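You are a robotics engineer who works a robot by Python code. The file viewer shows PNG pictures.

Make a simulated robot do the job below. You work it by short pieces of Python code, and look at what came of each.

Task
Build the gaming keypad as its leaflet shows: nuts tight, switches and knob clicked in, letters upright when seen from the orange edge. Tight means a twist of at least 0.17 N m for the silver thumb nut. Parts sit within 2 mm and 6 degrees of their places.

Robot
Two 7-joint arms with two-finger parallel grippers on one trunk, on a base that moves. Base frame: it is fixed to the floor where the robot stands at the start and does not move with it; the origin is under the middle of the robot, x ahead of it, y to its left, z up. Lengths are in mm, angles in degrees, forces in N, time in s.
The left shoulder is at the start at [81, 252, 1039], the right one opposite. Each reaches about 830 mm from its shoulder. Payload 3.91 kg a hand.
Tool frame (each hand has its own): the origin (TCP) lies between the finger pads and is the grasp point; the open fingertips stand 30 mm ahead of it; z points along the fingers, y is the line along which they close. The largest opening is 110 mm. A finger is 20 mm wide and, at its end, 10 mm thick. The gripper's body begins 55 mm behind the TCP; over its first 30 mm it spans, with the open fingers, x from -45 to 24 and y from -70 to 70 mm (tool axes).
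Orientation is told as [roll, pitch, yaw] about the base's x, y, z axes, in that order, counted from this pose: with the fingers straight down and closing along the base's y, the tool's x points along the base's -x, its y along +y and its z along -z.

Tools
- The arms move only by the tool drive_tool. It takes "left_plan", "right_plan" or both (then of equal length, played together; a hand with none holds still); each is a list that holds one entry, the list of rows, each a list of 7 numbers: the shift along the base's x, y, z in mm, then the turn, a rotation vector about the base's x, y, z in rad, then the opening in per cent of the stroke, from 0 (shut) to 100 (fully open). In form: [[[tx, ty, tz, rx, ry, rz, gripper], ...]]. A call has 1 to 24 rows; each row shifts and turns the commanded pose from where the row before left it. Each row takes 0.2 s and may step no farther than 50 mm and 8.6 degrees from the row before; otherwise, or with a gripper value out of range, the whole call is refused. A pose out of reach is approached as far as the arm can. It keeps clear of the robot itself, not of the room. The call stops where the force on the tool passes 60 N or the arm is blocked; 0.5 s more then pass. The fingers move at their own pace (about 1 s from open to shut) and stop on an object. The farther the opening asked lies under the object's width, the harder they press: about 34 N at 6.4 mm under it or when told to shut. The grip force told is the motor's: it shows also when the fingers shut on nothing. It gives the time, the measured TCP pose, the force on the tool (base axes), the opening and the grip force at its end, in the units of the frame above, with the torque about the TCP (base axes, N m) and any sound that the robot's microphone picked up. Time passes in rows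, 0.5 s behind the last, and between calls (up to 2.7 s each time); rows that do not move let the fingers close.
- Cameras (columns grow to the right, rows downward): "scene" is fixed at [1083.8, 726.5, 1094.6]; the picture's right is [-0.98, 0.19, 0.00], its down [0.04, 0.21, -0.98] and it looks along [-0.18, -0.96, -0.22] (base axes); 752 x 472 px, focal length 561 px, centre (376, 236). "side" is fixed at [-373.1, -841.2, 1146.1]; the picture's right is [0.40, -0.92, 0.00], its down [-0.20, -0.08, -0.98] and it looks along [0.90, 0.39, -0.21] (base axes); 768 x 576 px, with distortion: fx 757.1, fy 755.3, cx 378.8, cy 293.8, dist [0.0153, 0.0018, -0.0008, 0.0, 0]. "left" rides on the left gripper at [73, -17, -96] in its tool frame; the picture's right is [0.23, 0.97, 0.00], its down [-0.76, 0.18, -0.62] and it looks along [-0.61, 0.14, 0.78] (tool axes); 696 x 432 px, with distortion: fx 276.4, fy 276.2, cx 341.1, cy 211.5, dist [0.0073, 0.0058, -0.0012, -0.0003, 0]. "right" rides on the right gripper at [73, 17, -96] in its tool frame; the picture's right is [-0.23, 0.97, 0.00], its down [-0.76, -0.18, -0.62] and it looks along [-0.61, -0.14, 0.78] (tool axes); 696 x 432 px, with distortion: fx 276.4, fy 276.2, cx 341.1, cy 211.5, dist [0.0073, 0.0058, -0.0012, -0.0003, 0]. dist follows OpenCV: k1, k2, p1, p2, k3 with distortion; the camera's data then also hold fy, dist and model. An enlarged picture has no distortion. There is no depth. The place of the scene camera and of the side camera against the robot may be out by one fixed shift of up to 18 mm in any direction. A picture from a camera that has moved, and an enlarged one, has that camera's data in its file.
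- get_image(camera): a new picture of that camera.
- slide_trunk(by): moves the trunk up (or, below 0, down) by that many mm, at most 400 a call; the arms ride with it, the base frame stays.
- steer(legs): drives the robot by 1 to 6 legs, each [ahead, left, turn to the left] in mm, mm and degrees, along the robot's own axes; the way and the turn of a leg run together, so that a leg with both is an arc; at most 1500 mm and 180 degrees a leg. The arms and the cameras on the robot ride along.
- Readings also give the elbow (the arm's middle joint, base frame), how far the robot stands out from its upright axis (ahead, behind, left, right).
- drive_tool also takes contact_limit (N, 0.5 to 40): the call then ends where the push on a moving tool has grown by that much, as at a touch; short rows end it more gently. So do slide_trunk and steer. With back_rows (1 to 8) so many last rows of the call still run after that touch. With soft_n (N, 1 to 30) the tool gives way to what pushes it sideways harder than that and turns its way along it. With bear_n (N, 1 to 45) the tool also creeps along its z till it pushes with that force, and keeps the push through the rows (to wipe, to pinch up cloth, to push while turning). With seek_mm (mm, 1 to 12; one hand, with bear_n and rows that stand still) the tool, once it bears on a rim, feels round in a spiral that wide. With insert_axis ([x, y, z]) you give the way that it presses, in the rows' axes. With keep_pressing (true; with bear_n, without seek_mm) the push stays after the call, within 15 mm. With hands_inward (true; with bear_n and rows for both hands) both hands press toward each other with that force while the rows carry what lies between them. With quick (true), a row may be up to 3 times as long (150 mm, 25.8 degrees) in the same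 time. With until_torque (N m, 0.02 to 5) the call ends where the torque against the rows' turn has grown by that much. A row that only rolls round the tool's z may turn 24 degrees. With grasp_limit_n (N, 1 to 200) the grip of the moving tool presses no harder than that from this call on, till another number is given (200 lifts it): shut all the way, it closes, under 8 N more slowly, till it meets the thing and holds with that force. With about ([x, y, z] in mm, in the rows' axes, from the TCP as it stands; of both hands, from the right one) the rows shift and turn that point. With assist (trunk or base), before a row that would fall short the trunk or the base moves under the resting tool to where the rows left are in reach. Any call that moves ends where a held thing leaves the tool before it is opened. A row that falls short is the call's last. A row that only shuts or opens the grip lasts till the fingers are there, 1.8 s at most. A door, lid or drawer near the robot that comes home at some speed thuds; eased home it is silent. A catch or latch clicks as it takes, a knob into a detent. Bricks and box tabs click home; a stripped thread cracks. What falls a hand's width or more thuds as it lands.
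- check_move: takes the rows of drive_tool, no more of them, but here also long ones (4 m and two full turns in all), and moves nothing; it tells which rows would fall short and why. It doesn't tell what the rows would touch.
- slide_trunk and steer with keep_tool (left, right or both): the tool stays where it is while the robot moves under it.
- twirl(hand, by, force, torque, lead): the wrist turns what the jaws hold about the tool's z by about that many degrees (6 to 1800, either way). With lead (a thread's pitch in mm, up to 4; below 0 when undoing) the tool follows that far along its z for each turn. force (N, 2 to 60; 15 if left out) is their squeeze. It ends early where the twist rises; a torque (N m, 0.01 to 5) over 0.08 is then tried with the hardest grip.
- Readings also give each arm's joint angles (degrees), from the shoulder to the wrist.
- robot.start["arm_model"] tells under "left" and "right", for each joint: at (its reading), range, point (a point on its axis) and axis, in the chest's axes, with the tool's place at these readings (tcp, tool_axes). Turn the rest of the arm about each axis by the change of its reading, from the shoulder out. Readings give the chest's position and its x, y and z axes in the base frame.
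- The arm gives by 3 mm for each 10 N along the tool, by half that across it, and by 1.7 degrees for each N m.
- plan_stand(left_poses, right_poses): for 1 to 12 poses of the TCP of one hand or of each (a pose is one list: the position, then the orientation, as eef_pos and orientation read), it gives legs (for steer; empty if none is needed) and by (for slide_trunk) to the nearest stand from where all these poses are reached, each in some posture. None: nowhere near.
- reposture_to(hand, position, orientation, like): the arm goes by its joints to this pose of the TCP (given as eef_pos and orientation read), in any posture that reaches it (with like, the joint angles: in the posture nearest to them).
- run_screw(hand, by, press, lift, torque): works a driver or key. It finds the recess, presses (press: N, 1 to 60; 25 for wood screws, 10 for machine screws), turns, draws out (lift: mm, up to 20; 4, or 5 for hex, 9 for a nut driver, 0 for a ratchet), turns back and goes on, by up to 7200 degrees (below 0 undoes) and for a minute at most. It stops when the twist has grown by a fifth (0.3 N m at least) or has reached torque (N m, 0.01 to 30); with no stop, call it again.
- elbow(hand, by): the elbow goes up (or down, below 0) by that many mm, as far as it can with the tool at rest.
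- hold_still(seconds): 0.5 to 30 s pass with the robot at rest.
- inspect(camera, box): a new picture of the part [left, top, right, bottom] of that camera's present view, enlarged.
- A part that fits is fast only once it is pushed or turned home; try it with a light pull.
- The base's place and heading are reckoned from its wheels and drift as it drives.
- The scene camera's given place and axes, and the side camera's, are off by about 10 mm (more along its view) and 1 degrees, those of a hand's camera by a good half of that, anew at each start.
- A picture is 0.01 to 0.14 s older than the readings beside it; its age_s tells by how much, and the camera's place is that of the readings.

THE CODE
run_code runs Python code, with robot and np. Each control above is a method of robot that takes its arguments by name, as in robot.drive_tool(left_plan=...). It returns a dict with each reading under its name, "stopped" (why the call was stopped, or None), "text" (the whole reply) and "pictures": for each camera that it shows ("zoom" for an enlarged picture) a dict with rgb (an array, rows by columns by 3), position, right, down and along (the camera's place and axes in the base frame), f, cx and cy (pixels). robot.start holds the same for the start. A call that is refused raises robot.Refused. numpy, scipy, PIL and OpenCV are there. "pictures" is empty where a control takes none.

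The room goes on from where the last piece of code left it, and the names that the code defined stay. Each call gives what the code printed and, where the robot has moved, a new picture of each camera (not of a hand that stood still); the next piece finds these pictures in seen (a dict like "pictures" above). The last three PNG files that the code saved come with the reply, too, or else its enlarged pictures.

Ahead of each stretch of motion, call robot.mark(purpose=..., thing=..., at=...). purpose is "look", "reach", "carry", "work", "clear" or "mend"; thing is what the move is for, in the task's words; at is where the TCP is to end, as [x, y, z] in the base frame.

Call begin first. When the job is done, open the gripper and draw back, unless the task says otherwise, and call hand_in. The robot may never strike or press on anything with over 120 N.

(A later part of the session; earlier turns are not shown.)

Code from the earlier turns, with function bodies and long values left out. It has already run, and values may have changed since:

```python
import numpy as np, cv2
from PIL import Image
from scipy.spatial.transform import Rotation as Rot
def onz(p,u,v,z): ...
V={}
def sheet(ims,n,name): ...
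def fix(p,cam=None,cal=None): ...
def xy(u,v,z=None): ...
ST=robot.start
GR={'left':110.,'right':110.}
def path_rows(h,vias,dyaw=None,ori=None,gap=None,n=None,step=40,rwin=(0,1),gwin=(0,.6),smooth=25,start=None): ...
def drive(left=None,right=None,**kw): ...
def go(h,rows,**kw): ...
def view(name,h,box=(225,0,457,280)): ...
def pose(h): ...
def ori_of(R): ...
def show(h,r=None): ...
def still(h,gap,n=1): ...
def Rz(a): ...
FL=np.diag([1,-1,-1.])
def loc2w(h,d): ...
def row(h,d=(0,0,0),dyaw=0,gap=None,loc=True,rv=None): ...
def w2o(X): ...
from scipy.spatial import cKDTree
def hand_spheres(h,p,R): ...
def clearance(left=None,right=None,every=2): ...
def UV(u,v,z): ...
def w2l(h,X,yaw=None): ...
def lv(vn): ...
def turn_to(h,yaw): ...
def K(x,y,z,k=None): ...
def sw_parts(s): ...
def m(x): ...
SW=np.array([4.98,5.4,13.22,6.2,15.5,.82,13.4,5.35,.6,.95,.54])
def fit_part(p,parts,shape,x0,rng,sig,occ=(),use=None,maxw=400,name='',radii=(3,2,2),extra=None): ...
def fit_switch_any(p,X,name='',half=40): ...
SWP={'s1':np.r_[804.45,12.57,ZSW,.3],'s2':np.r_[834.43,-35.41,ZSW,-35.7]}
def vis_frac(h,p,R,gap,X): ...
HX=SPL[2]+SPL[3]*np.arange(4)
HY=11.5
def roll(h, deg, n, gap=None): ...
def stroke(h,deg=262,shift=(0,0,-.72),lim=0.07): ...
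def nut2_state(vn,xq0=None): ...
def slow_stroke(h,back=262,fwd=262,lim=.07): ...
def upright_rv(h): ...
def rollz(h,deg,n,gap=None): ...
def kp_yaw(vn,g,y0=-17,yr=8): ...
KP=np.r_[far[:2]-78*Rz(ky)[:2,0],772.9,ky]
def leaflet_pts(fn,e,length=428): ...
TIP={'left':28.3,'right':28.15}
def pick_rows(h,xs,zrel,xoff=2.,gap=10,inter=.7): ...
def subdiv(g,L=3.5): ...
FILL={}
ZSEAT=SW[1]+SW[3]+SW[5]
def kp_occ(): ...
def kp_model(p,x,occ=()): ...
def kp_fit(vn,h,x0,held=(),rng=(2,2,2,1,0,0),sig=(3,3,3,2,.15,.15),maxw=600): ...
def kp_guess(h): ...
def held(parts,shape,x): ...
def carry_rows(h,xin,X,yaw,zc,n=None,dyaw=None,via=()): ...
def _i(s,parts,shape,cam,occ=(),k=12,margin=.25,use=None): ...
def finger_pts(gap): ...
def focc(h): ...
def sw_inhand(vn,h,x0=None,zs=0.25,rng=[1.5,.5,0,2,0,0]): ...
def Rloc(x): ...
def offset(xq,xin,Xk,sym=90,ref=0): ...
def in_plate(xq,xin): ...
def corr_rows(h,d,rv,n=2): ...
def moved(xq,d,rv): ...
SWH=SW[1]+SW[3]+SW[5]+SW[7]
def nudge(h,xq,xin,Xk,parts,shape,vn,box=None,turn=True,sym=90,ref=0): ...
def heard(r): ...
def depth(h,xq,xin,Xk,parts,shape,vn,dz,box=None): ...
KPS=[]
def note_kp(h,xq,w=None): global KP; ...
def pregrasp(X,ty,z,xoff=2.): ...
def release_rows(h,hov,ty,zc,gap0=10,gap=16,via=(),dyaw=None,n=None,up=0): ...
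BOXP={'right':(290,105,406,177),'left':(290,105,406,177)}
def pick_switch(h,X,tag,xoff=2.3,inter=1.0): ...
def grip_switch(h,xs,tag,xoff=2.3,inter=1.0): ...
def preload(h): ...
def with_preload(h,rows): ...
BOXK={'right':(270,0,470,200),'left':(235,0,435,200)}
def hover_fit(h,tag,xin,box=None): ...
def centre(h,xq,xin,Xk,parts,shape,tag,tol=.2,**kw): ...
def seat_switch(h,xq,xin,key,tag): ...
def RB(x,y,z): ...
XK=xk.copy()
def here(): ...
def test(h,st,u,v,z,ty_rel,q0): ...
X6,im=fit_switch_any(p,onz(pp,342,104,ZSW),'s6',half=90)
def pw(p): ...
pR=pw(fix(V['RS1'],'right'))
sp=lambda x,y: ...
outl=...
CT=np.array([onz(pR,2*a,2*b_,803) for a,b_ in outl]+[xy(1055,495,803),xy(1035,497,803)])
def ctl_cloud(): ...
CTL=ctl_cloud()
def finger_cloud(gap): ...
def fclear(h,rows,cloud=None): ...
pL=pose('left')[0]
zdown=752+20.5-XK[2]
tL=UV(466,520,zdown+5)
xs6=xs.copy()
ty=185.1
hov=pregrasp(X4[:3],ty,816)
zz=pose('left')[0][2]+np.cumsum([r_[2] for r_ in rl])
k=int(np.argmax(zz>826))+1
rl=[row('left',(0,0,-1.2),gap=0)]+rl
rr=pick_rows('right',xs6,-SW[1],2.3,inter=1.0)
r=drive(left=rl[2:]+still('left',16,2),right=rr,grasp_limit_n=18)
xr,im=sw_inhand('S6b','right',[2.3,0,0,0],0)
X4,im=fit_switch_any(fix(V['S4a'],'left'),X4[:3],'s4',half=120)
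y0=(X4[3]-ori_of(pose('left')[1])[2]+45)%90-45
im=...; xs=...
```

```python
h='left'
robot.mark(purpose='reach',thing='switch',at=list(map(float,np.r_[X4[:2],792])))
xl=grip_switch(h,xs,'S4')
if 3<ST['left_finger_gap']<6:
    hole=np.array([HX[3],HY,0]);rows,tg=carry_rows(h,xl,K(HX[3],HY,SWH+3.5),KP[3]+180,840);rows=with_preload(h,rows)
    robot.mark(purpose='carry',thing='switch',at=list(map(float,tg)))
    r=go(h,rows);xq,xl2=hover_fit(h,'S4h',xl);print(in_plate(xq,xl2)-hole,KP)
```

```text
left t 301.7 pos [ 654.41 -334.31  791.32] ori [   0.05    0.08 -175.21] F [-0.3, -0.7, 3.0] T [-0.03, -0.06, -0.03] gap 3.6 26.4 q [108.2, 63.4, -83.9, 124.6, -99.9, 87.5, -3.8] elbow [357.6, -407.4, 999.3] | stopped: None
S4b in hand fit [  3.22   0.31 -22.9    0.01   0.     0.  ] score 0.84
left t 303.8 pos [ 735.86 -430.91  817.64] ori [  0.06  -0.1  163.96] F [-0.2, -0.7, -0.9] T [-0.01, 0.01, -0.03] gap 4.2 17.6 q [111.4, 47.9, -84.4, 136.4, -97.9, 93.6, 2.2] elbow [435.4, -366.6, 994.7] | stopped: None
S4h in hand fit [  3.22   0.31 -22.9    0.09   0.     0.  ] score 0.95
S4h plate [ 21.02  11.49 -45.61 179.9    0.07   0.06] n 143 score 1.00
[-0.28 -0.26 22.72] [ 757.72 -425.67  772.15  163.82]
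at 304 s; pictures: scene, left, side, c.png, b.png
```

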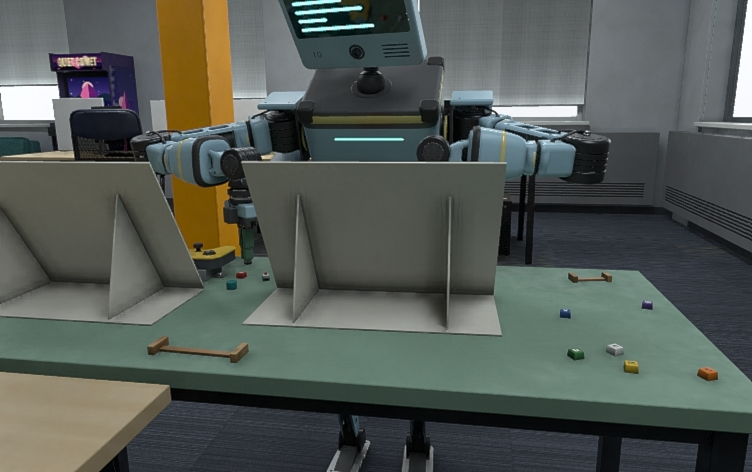

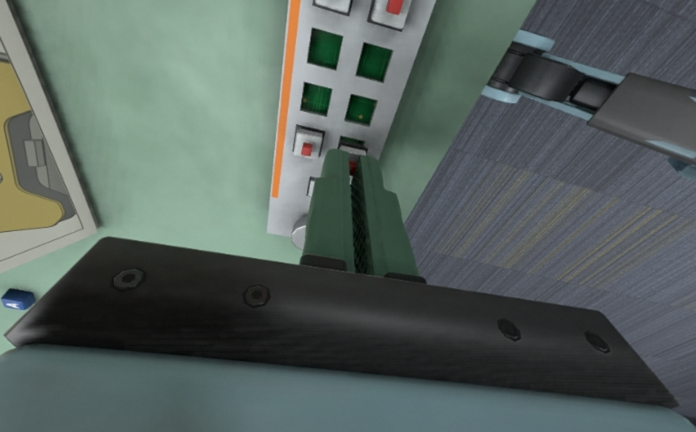

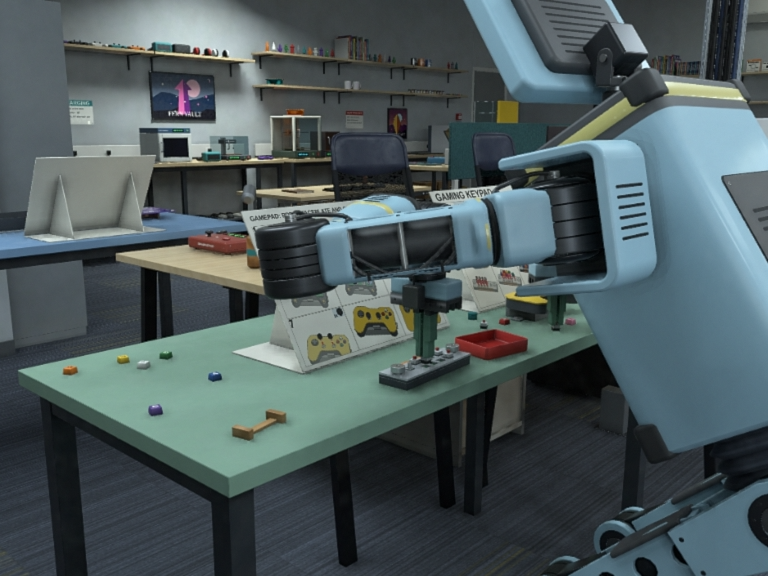

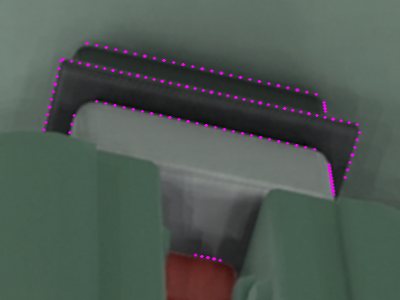

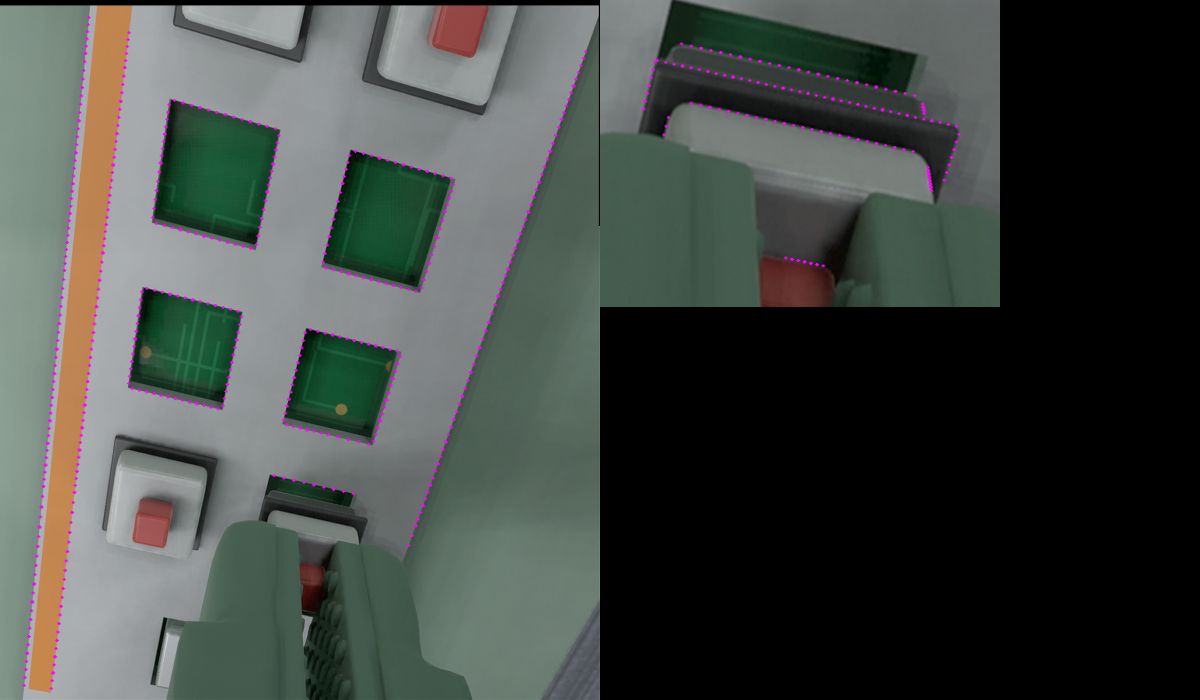

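```python
xl=xl2
def centre(h,xq,xin,Xk,parts,shape,tag,tol=.32,**kw):
    for i in range(4):
        xq,e=nudge(h,xq,xin,Xk,parts,shape,f'{tag}n{i}',**kw)
        if np.abs(e[:2]).max()<tol: break
    return xq,e
robot.mark(purpose='carry',thing='switch',at=list(map(float,pose(h)[0]-[0,0,4])))
xq,e=centre(h,xq,xl,hole+[0,0,SWH+1],sw_parts,SW,'S4c')
if np.abs(e[:2]).max()<.35:
    xq,e,ok=seat_switch(h,xq,xl,(3,1),'S4');print(ok,FILL,KP)
```

```text
left t 304.4 pos [ 732.78 -431.09  813.03] ori [ -0.08  -0.12 164.04] F [-0.5, -0.4, -0.4] T [-0.01, -0.04, -0.02] gap 4.2 17.3 q [110.9, 48.1, -84.8, 136.4, -98.8, 93.3, 2.1] elbow [432.5, -364.2, 992.2] | stopped: None
S4cn0 plate [ 22.01  11.77 -40.84 179.95   0.18   0.18] n 58 score 1.00
error [ 0.68  0.04 -0.81] yaw 0.15
left t 304.7 pos [ 732.78 -431.12  813.03] ori [ -0.07  -0.12 164.05] F [-0.1, 0.5, -0.6] T [-0.03, -0.02, 0.04] gap 4.2 17.2 q [110.9, 48.1, -84.8, 136.4, -98.8, 93.3, 2.1] elbow [432.5, -364.2, 992.2] | stopped: None
S4cn1 plate [ 21.94  11.82 -40.88 179.94   0.24   0.23] n 58 score 1.00
error [ 0.59  0.11 -0.77] yaw 0.15
left t 305.1 pos [ 732.84 -431.33  813.88] ori [  0.01  -0.06 163.94] F [-0.1, -0.2, -0.4] T [-0.02, -0.01, 0.0] gap 4.2 17.9 q [111.0, 47.9, -84.7, 136.4, -98.6, 93.4, 2.3] elbow [433.1, -365.1, 992.5] | stopped: None
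S4cn2 plate [ 20.9   11.92 -41.91 179.97   0.28   0.26] n 59 score 1.00
error [-0.46  0.22  0.26] yaw 0.12
left t 305.5 pos [ 732.69 -429.46  814.5 ] ori [ -0.01  -0.16 163.95] F [0.1, 0.5, 0.5] T [0.0, -0.03, -0.03] gap 4.2 17.5 q [110.9, 48.1, -84.8, 136.2, -98.8, 93.3, 1.9] elbow [433.2, -364.1, 990.5] | stopped: None
S4cn3 plate [ 22.    10.96 -41.1  179.97   0.31   0.27] n 58 score 1.00
error [ 0.65 -0.74 -0.54] yaw 0.12
at 306 s; pictures: scene, left, side, a.png
```

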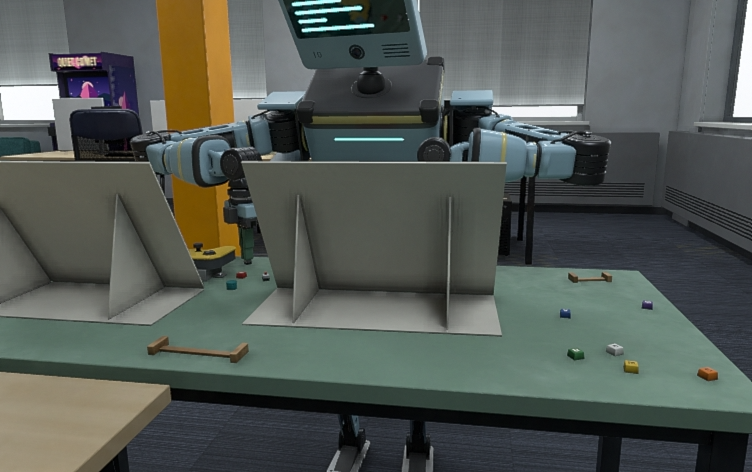

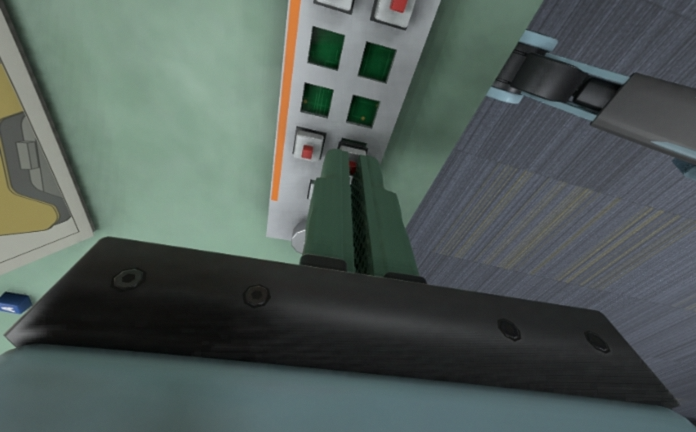

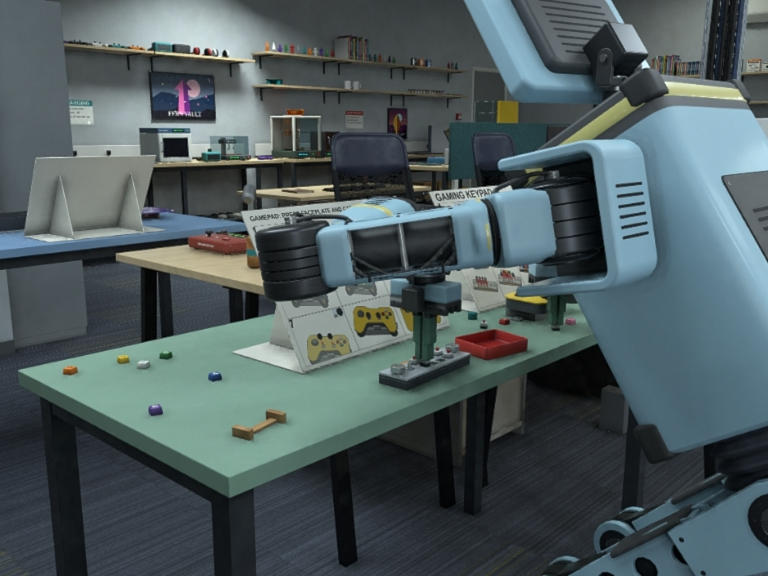

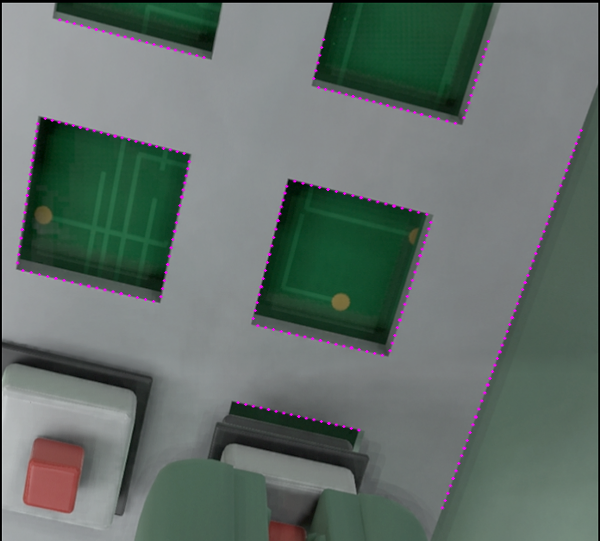

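```python
xq,e=depth(h,xq,xl,hole+[0,0,SWH+1],sw_parts,SW,'S4d',0)
def corr_rows(h,d,rv,n=2):
    R=pose(h)[1]@FL;D=R@d;W=R@rv;lat=np.r_[D[:2],0]
    if n==1: return [row(h,D,loc=False,rv=W)]+still(h,GR[h],2)
    return [row(h,lat+[0,0,D[2]*.6],loc=False,rv=W),row(h,[0,0,D[2]*.4],loc=False)]+still(h,GR[h],2)
if np.abs(e[:2]).max()>.35:
    xq,e=nudge(h,xq,xl,hole+[0,0,SWH+.6],sw_parts,SW,'S4e')
```

```text
S4d plate [ 22.    10.96 -41.11 179.97   0.32   0.27] n 58 score 1.00
off seat [ 0.65 -0.74 -0.53]
left t 306.3 pos [ 733.58 -432.14  814.49] ori [  0.14  -0.19 163.83] F [0.1, -0.3, -0.1] T [0.02, 0.0, 0.0] gap 4.2 17.4 q [110.9, 47.8, -84.7, 136.5, -98.7, 93.4, 2.4] elbow [433.8, -365.3, 990.0] | stopped: None
S4e plate [ 20.59  12.46 -41.67 179.96   0.31   0.26] n 53 score 1.00
error [-0.77  0.77  0.41] yaw 0.13
at 306 s; pictures: scene, side, a.png
```

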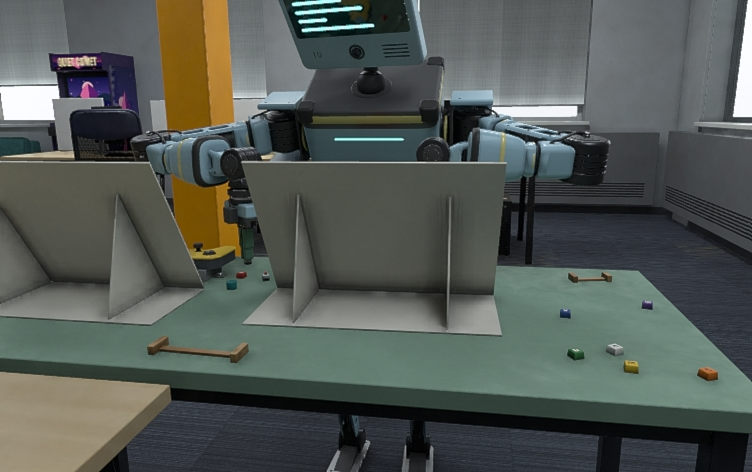

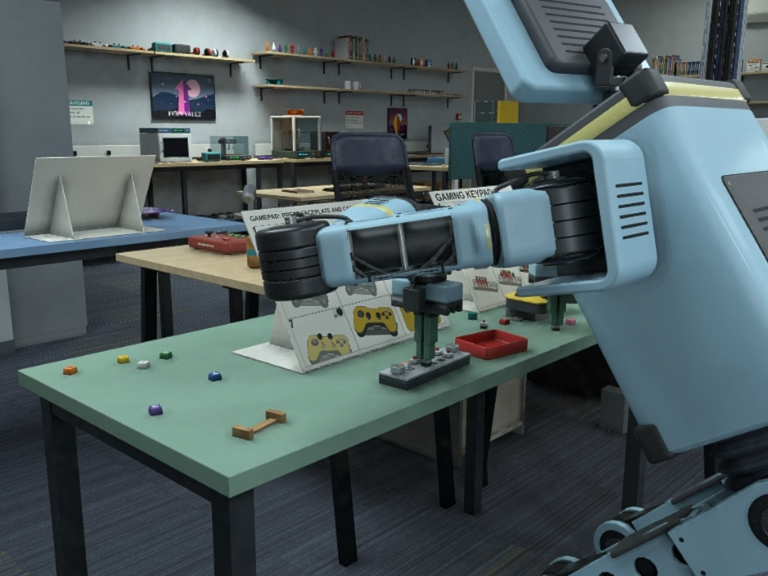

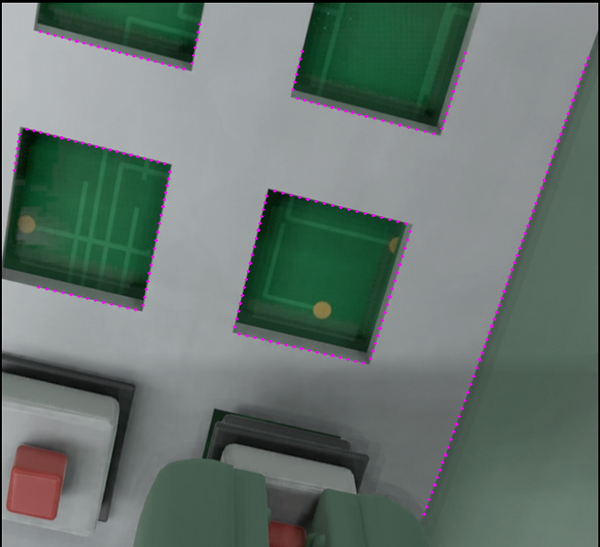

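```python
def seat_switch(h,xq,xin,key,tag,lat=None):
    hole=np.array([HX[key[0]],key[1]*HY,0]);gapz=in_plate(xq,xin)[2]-ZSEAT;z0=pose(h)[0][2]
    robot.mark(purpose='work',thing='switch',at=list(map(float,pose(h)[0]-[0,0,gapz])))
    rows=[row(h,(0,0,-(gapz+3.0)/7)) for _ in range(7)]
    if lat is not None: rows=[row(h,Rz(KP[3])@np.r_[lat[:2],0]+[0,0,-.3],loc=False)]+rows
    r=drive(**{h:rows},contact_limit=6);hd=heard(r);print(hd[:1],ST[h+'_force'])
    if not any('snap' in l for l in hd):
        show(h);return depth(h,xq,xin,hole+[0,0,ZSEAT],sw_parts,SW,tag+'s',z0-pose(h)[0][2])+(False,)
    up=max(ST[h+'_force'][2]+3,0)*.3
    r=drive(**{h:[row(h,(0,0,up))]+still(h,0,2)});print('pull',ST.get(h+'_mean force'),heard(r))
    xq,e=depth(h,xq,xin,hole+[0,0,ZSEAT],sw_parts,SW,tag+'s',gapz);ok=abs(e[2])<.45
    if ok: FILL[key]='sw';note_kp(h,xq)
    return xq,e,ok
xq,e,ok=seat_switch(h,xq,xl,(3,1),'S4',lat=[.5,-.47]);print(ok,FILL,KP)
```

```text
STOPPED stopped in row 8 (left hand): the force on the tool changed by as much as was asked; the commanded pose now lies on the row's line, as far along as the tool got
['heard: snap'] [0.0, -0.7, -0.4]
pull [-0.15, 0.25, 0.11] []
S4s plate [ 21.34  11.77 -35.52 179.94   0.29   0.24] n 52 score 1.00
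off seat [0.01 0.05 0.22]
True {(0, -1): 'sw', (0, 1): 'sw', (3, -1): 'sw', (3, 1): 'sw'} [ 757.41 -426.03  772.39  163.87]
at 309 s; pictures: scene, left, side, a.png
```

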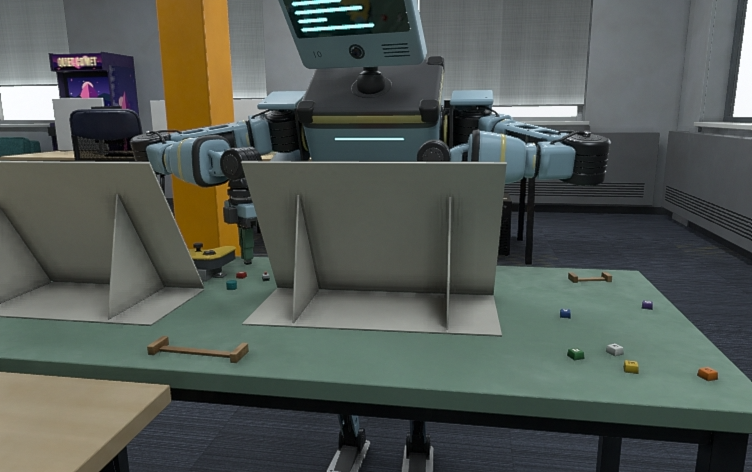

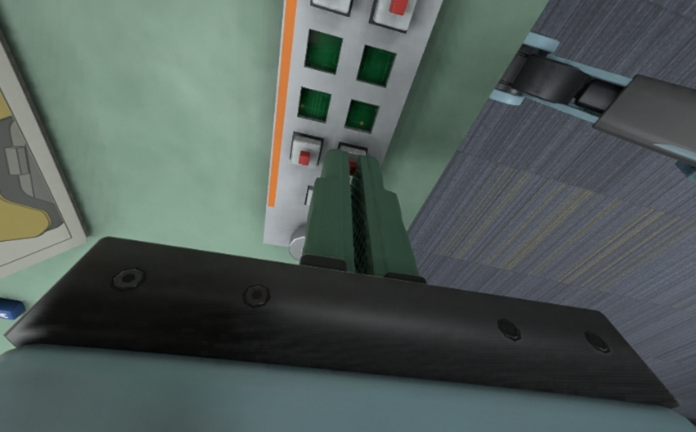

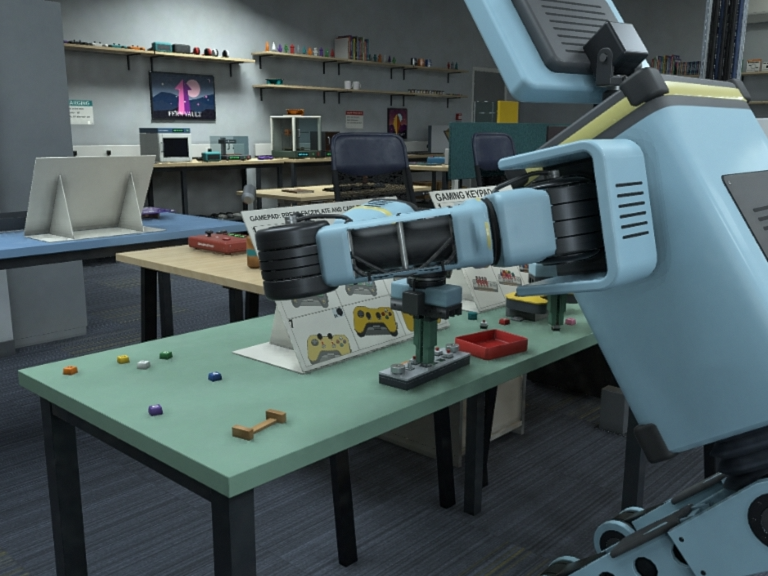

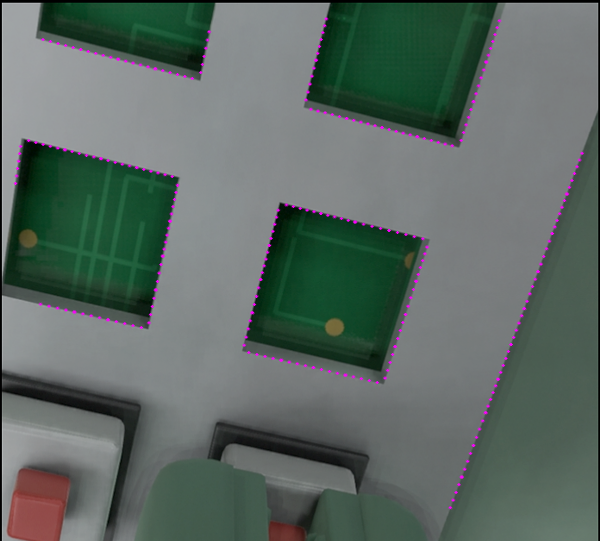

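```python
r=drive(left=[row(h,(0,0,1.0))]+still(h,0,3));print('pull',ST.get(h+'_mean force'),heard(r))
xq,e=depth(h,xq,xl,hole+[0,0,ZSEAT],sw_parts,SW,'S4p',0)
```

```text
pull [0.62, -0.31, -4.28] []
S4p plate [ 21.45  11.59 -35.53 179.61   0.61   0.26] n 52 score 1.00
off seat [0.05 0.05 0.17]
at 310 s; pictures: scene, side, a.png
```

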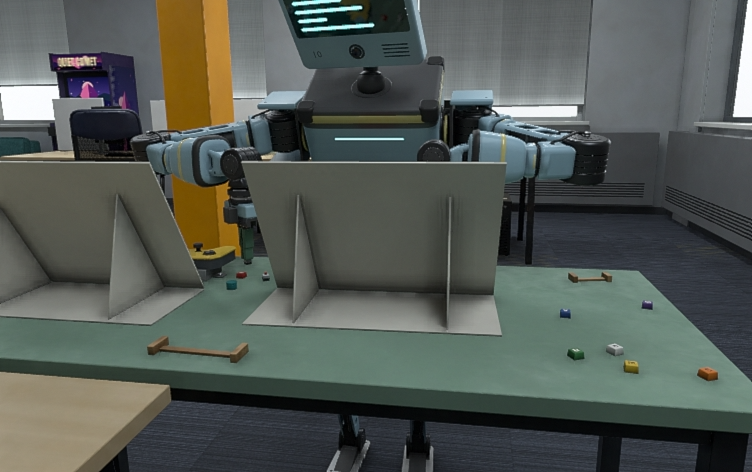

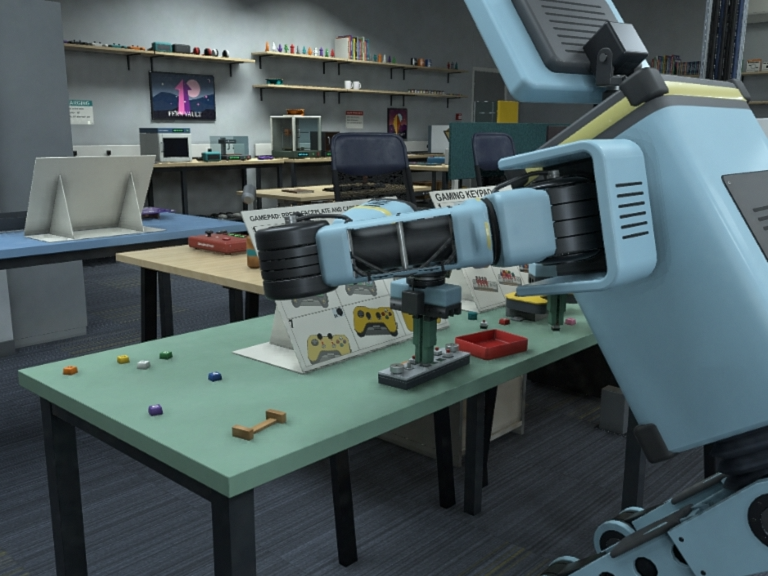

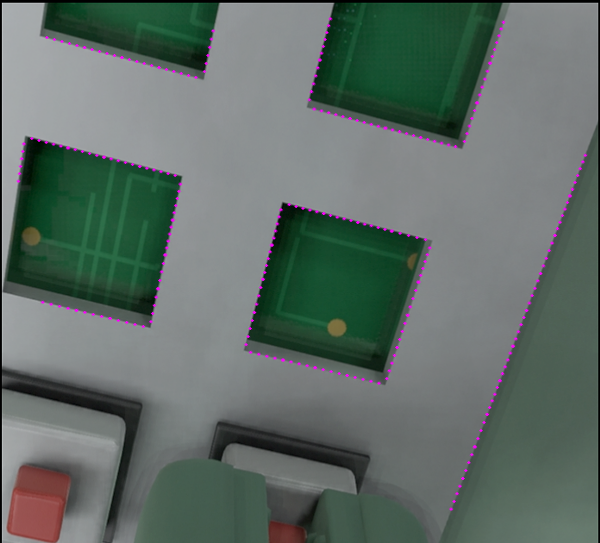

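```python
park=RB(340,480,900);tyl=ori_of(pose('left')[1])[2]
rl=[row('left',(0,0,-1.0),gap=0)]+release_rows('left',park,tyl,850,n=11);rl[2][2]+=1.0
xr[2]=-TIP['right']+SW[1]
hole=np.array([HX[1],HY,0]);rr,tg=carry_rows('right',xr,K(HX[1],HY,SWH+5),KP[3],850,n=17);rr=with_preload('right',rr)
print(fclear('right',rr));clearance(left=rl[2:],right=rr)
robot.mark(purpose='clear',thing='switch',at=list(map(float,park)))
r=drive(left=rl[:2])
robot.mark(purpose='carry',thing='switch',at=list(map(float,tg)))
r=drive(left=rl[2:],right=rr+still('right',0));show('left');show('right')
h='right';xq,xr2=hover_fit(h,'S6h',xr);print(in_plate(xq,xr2)-hole,KP)
```

```text
(np.float64(26.4), 0)
clearance {'left': (144, 0, 1), 'right': (136, 16, 8), 'between': (155, 16)} q end {'left': [119.0, 100.0, -77.0, 125.0, -84.0, 97.0, -60.0], 'right': [113.0, -7.0, -87.0, 96.0, -100.0, 95.0, 8.0]}
left t 315.2 pos [ 440.   -343.46  898.48] ori [ -0.05   0.08 163.83] F [-0.2, 0.2, 0.2] T [-0.01, 0.03, -0.03] gap 16.0 0.1 q [117.3, 99.9, -75.6, 124.9, -84.3, 96.3, -60.2] elbow [239.9, -577.9, 1054.5] | stopped: None
right t 315.2 pos [ 780.27 -443.2   818.41] ori [  0.09   0.05 -16.27] F [-0.2, -0.4, 1.0] T [0.0, 0.0, 0.0] gap 4.3 18.1 q [112.9, -7.7, -86.9, 94.8, -100.1, 95.2, 7.5] elbow [1076.7, -516.8, 987.2] | stopped: None
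S6h in hand fit [  1.51  -0.04 -22.75   0.06   0.     0.  ] score 0.90
S6h plate [ 25.66  -9.47 -44.49  -0.27   0.    -0.07] n 126 score 1.00
[ 1.72 -2.17 21.76] [ 757.63 -426.23  772.78  163.77]
at 315 s; pictures: scene, right, left, side, b.png
```

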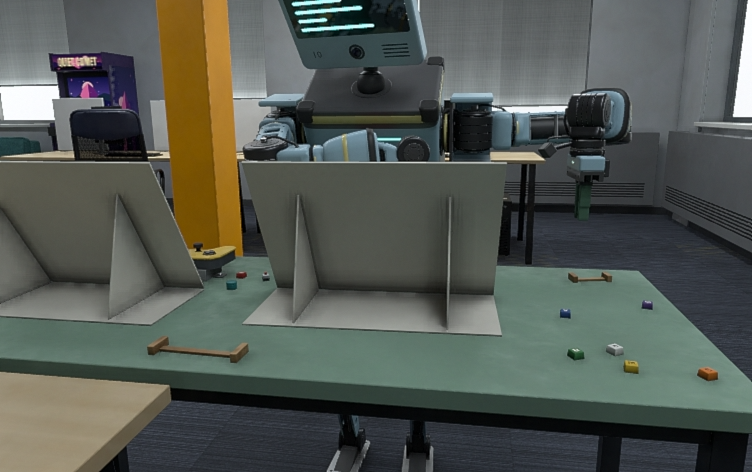

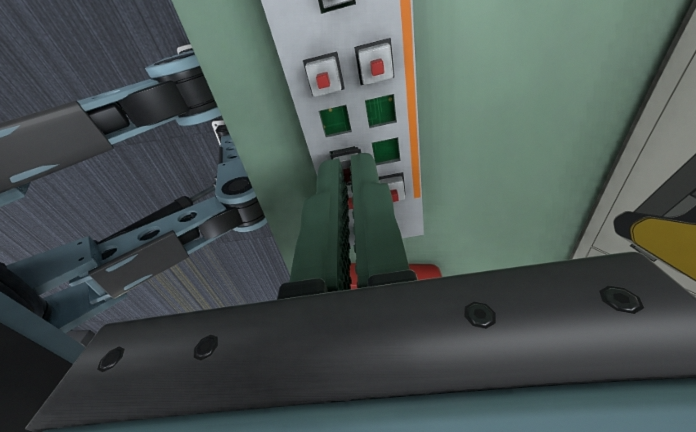

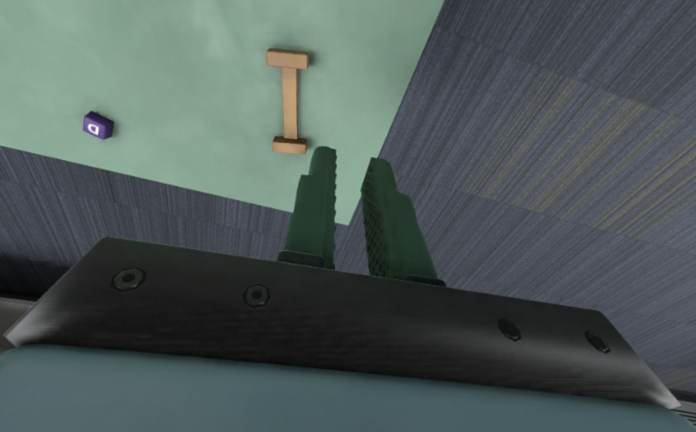

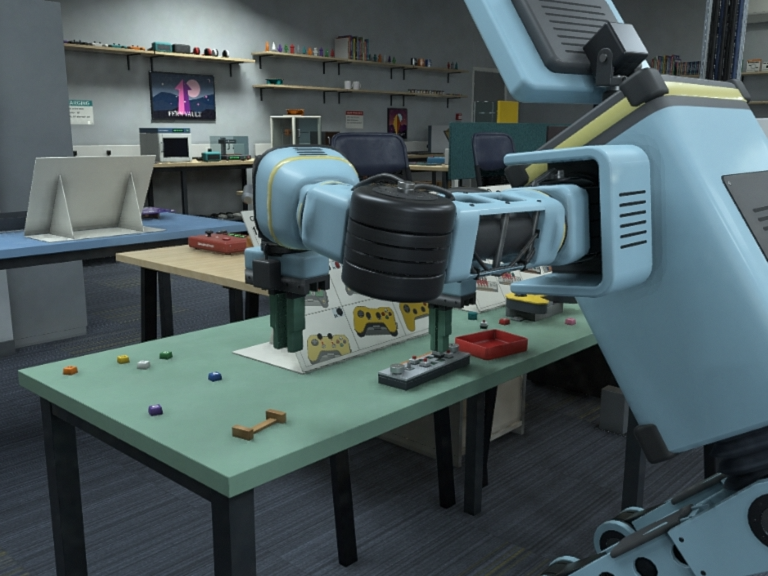

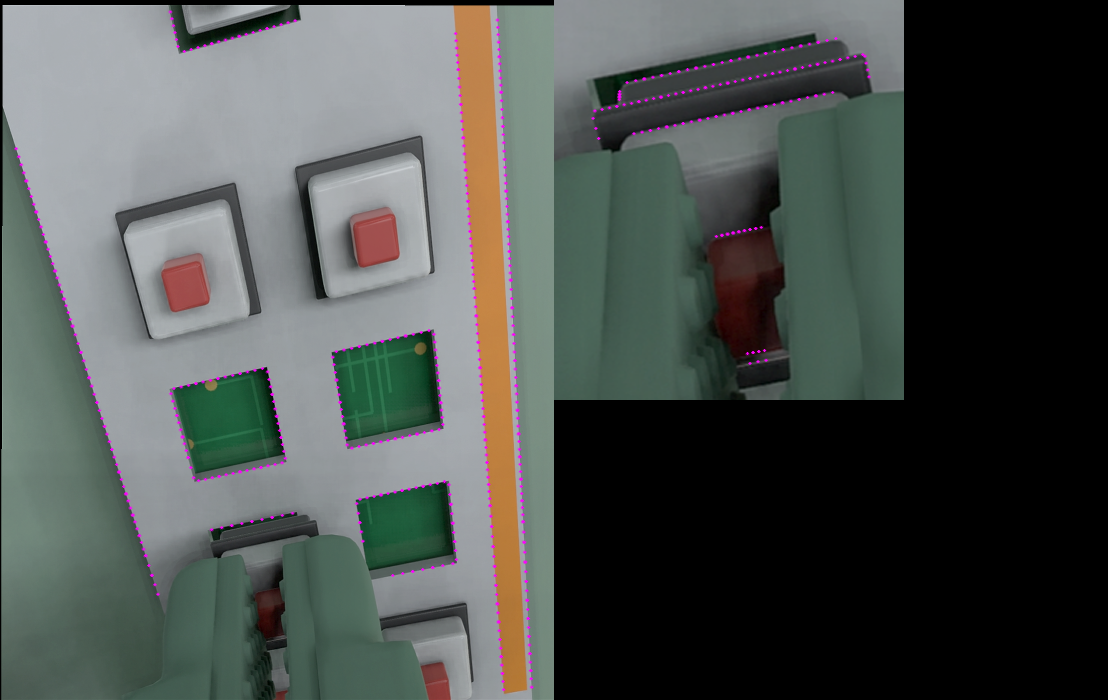

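```python
def pull_test(h,want=-1.8):
    tot=0;F0=ST[h+'_force'][2]
    for i in range(2):
        up=max((F0+3.0)*.3,0)+(.35 if i==0 and F0>-1.5 else 0);tot+=up
        r=drive(**{h:[row(h,(0,0,up))]+still(h,0,3)});F0=ST[h+'_mean force'][2];print('pull',round(tot,1),ST.get(h+'_mean force'),heard(r))
        if F0<want: break
    return F0
def seat_switch(h,xq,xin,key,tag,lat=None):
    hole=np.array([HX[key[0]],key[1]*HY,0]);gapz=in_plate(xq,xin)[2]-ZSEAT;z0=pose(h)[0][2]
    robot.mark(purpose='work',thing='switch',at=list(map(float,pose(h)[0]-[0,0,gapz])))
    rows=[row(h,(0,0,-(gapz+3.0)/7)) for _ in range(7)]
    if lat is not None: rows=[row(h,Rz(KP[3])@np.r_[lat[:2],0]+[0,0,-.3],loc=False)]+rows
    r=drive(**{h:rows},contact_limit=6);hd=heard(r);print(hd[:1],ST[h+'_force'])
    if not any('snap' in l for l in hd):
        show(h);return depth(h,xq,xin,hole+[0,0,ZSEAT],sw_parts,SW,tag+'s',z0-pose(h)[0][2])+(False,)
    F_=pull_test(h)
    xq,e=depth(h,xq,xin,hole+[0,0,ZSEAT],sw_parts,SW,tag+'s',gapz);ok=abs(e[2])<.45 and F_<-1.2
    if ok: FILL[key]='sw';note_kp(h,xq)
    return xq,e,ok
def put_switch(h,xq,xin,key,tag):
    hole=np.array([HX[key[0]],key[1]*HY,0])
    robot.mark(purpose='carry',thing='switch',at=list(map(float,pose(h)[0]-[0,0,3])))
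    xq,e=centre(h,xq,xin,hole+[0,0,SWH+1.3],sw_parts,SW,tag+'c',tol=.9)
    if np.abs(e[:2]).max()<.9: return seat_switch(h,xq,xin,key,tag,lat=-.65*e[:2] if np.abs(e[:2]).max()>.25 else None)
    return xq,e,False
xr=xr2;xq,e,ok=put_switch(h,xq,xr,(1,1),'S6');print(ok,FILL,KP)
```

```text
right t 316.1 pos [ 783.82 -444.93  814.57] ori [  0.09   0.08 -16.74] F [-0.5, -0.6, 0.3] T [0.01, 0.01, 0.02] gap 4.3 17.8 q [112.6, -7.1, -87.2, 95.8, -100.3, 95.1, 8.4] elbow [1081.3, -515.8, 984.4] | stopped: None
S6cn0 plate [ 29.43 -11.19 -41.84   0.21  -0.07   0.09] n 54 score 1.00
error [-2.02 -0.27 -0.01] yaw -0.14
right t 316.8 pos [ 780.   -445.85  813.57] ori [ -0.     0.02 -16.7 ] F [-0.5, 0.6, 0.4] T [0.02, 0.0, 0.01] gap 4.3 17.5 q [112.6, -7.6, -87.3, 95.3, -100.4, 95.0, 8.4] elbow [1079.0, -519.0, 982.9] | stopped: None
S6cn1 plate [ 26.69 -11.56 -41.2    0.2   -0.07   0.19] n 47 score 1.00
error [ 0.69  0.09 -0.69] yaw -0.14
STOPPED stopped in row 8 (right hand): the force on the tool changed by as much as was asked; the commanded pose now lies on the row's line, as far along as the tool got
['heard: snap'] [-0.7, -0.8, -0.7]
pull 1.0 [0.63, -1.69, -2.88] []
S6s plate [ 27.63 -11.24 -35.36   0.57  -0.09   0.24] n 43 score 1.00
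off seat [-0.17 -0.06  0.1 ]
True {(0, -1): 'sw', (0, 1): 'sw', (3, -1): 'sw', (3, 1): 'sw', (1, 1): 'sw'} [ 757.87 -426.22  773.05  163.8 ]
at 320 s; pictures: scene, right, side, a.png
```

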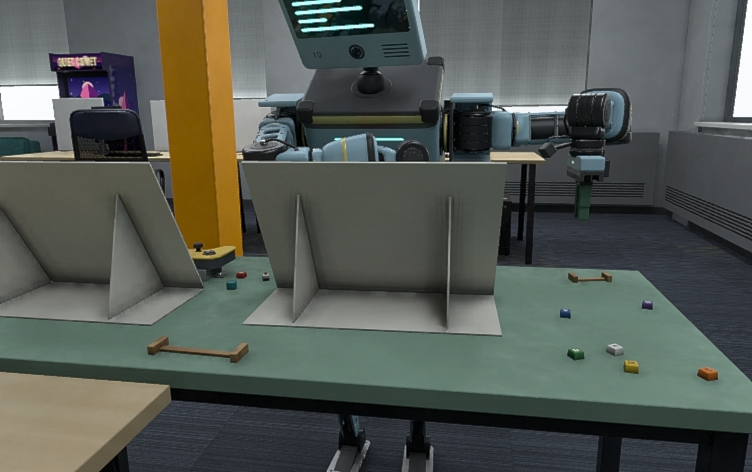

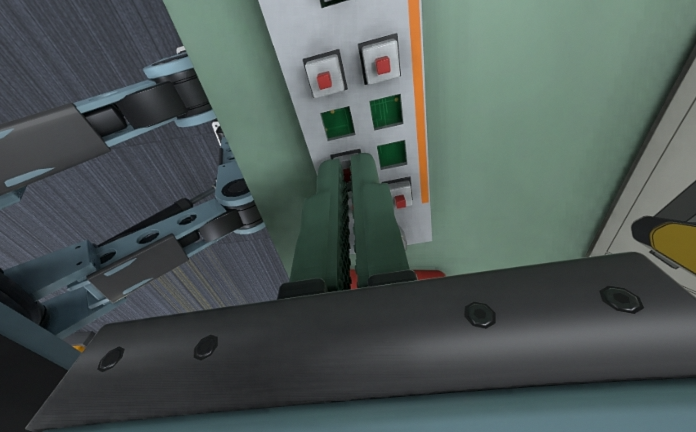

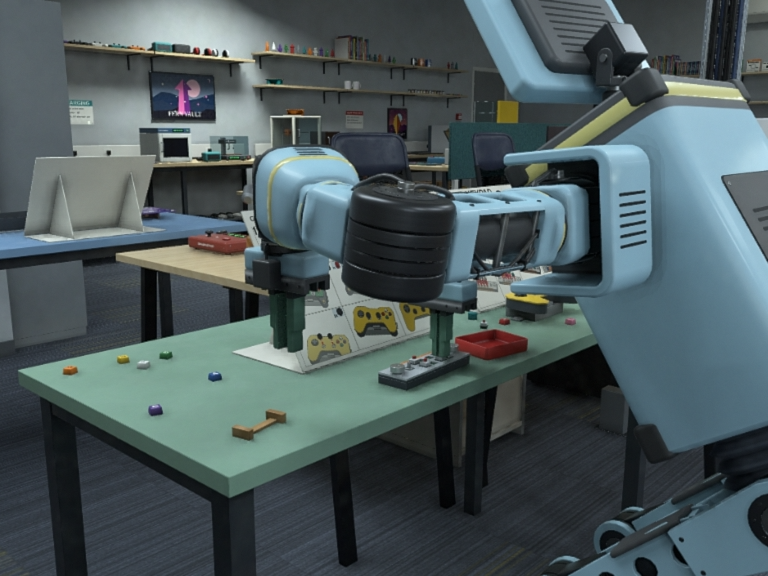

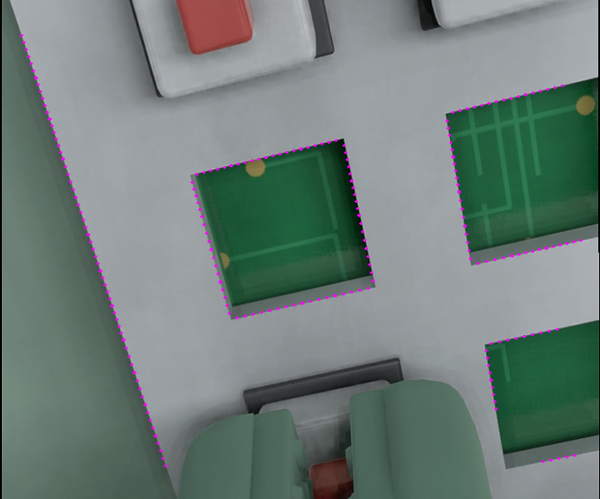

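```python
X5=np.r_[w2o(SWP['s5'][:3]),7.4];ty=7.4;hov=pregrasp(X5[:3],ty,816)
rows=with_preload(h,release_rows(h,hov,ty,842))+still(h,16,2)
print(fclear(h,rows));clearance(right=rows)
robot.mark(purpose='reach',thing='switch',at=list(map(float,hov)))
r=go(h,rows);xs,im=pick_switch(h,X5,'S5')
```

```text
(np.float64(69.0), 12)
clearance {'left': (239, 0, 15), 'right': (53, 12, 8), 'between': (159, 0)} q end {'left': [117.0, 100.0, -76.0, 125.0, -84.0, 96.0, -60.0], 'right': [113.0, 40.0, -83.0, 110.0, -98.0, 93.0, -48.0]}
right t 323.2 pos [1092.   -432.99  812.57] ori [0.03 0.01 7.03] F [0.4, 0.3, -0.6] T [0.04, 0.0, 0.0] gap 16.0 0.1 q [111.7, 39.2, -82.2, 109.9, -98.4, 93.3, -47.7] elbow [1304.6, -652.0, 991.8] | stopped: None
S5 fit [ -0.2    1.88 -43.75  -0.7    0.     0.  ] score 0.95
at 323 s; pictures: scene, right, side, b.png
```

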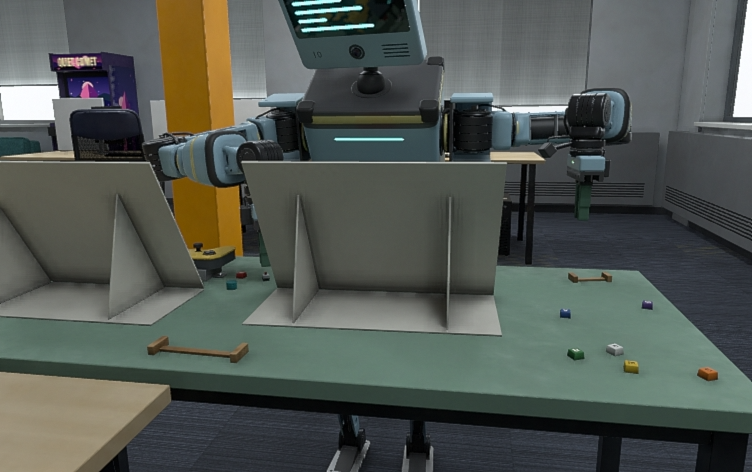

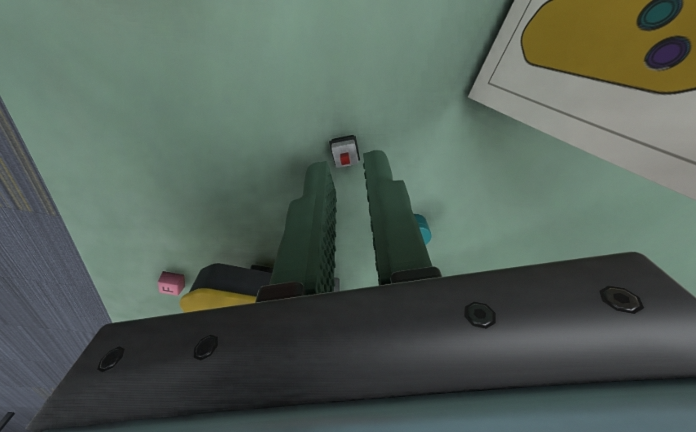

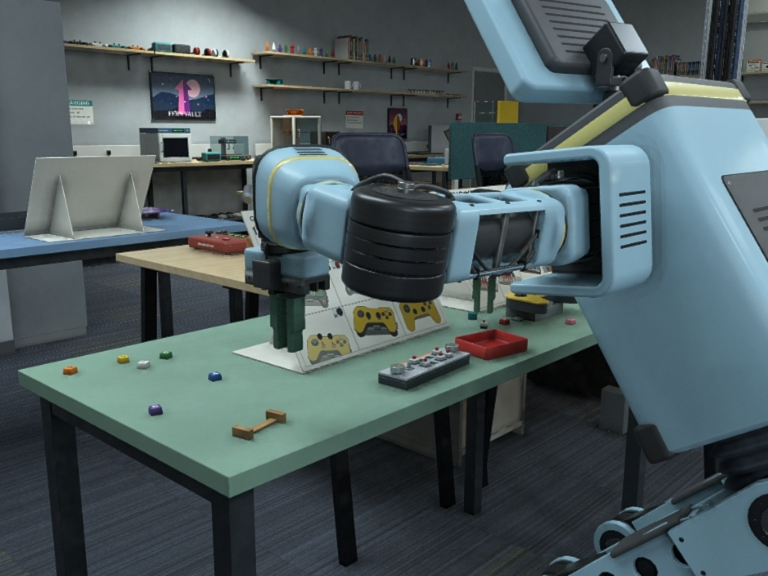

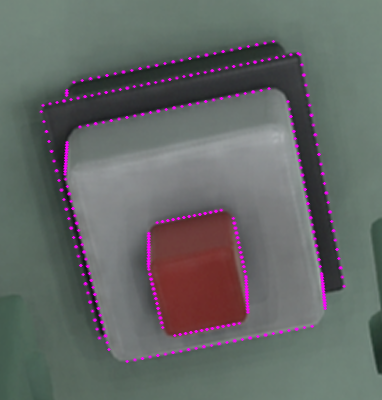

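```python
def fetch_to(h,xs,key,tag,zc=845,via=(),n=None):
    robot.mark(purpose='reach',thing='switch',at=list(map(float,pose(h)[0]+loc2w(h,xs[:3])+[0,0,23])))
    x=grip_switch(h,xs,tag)
    if not 3<ST[h+'_finger_gap']<6: print('bad grip');return None,x
    hole=np.array([HX[key[0]],key[1]*HY,0]);rows,tg=carry_rows(h,x,K(*hole[:2],SWH+5.5),KP[3],zc,via=via,n=n);rows=with_preload(h,rows)+still(h,0,2)
    fc=fclear(h,rows);print('controller',fc)
    if fc[0]<8: return None,x
    robot.mark(purpose='carry',thing='switch',at=list(map(float,tg)))
    r=go(h,rows)
    view(tag+'h',h,BOXK[h]);x2,im=sw_inhand(tag+'h',h,x,0,None)
    xq,im2=kp_fit(tag+'h',h,kp_guess(h),held(sw_parts,SW,x2),rng=(3,3,3,1,0,0),maxw=600);sheet([im2,im],2,'b.png');note_kp(h,xq)
    print('off hole',in_plate(xq,x2)-hole);return xq,x2
xq,xr=fetch_to(h,xs,(1,-1),'S5')
```

```text
right t 325.4 pos [1093.49 -435.85  793.35] ori [0.09 0.1  6.61] F [0.3, -0.8, -0.6] T [0.01, -0.03, -0.02] gap 4.0 17.6 q [109.6, 39.6, -83.3, 109.7, -100.8, 91.5, -47.7] elbow [1307.7, -658.7, 978.4] | stopped: None
S5b in hand fit [  1.83   0.02 -22.75   0.39   0.     0.  ] score 0.82
controller (np.float64(55.8), 0)
right t 328.7 pos [ 788.12 -422.82  818.09] ori [  0.01   0.08 -16.54] F [-0.5, 0.4, 0.3] T [-0.03, 0.03, 0.06] gap 4.0 17.9 q [113.2, -7.2, -86.0, 91.4, -100.1, 95.3, 3.9] elbow [1079.8, -517.6, 987.2] | stopped: None
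S5h in hand fit [  1.82   0.02 -22.75   0.3    0.     0.  ] score 0.90
S5h plate [ 28.01  12.05 -45.39   0.46   0.04   0.08] n 85 score 1.00
off hole [-0.43 -0.3  22.61]
at 329 s; pictures: scene, right, side, c.png, b.png
```

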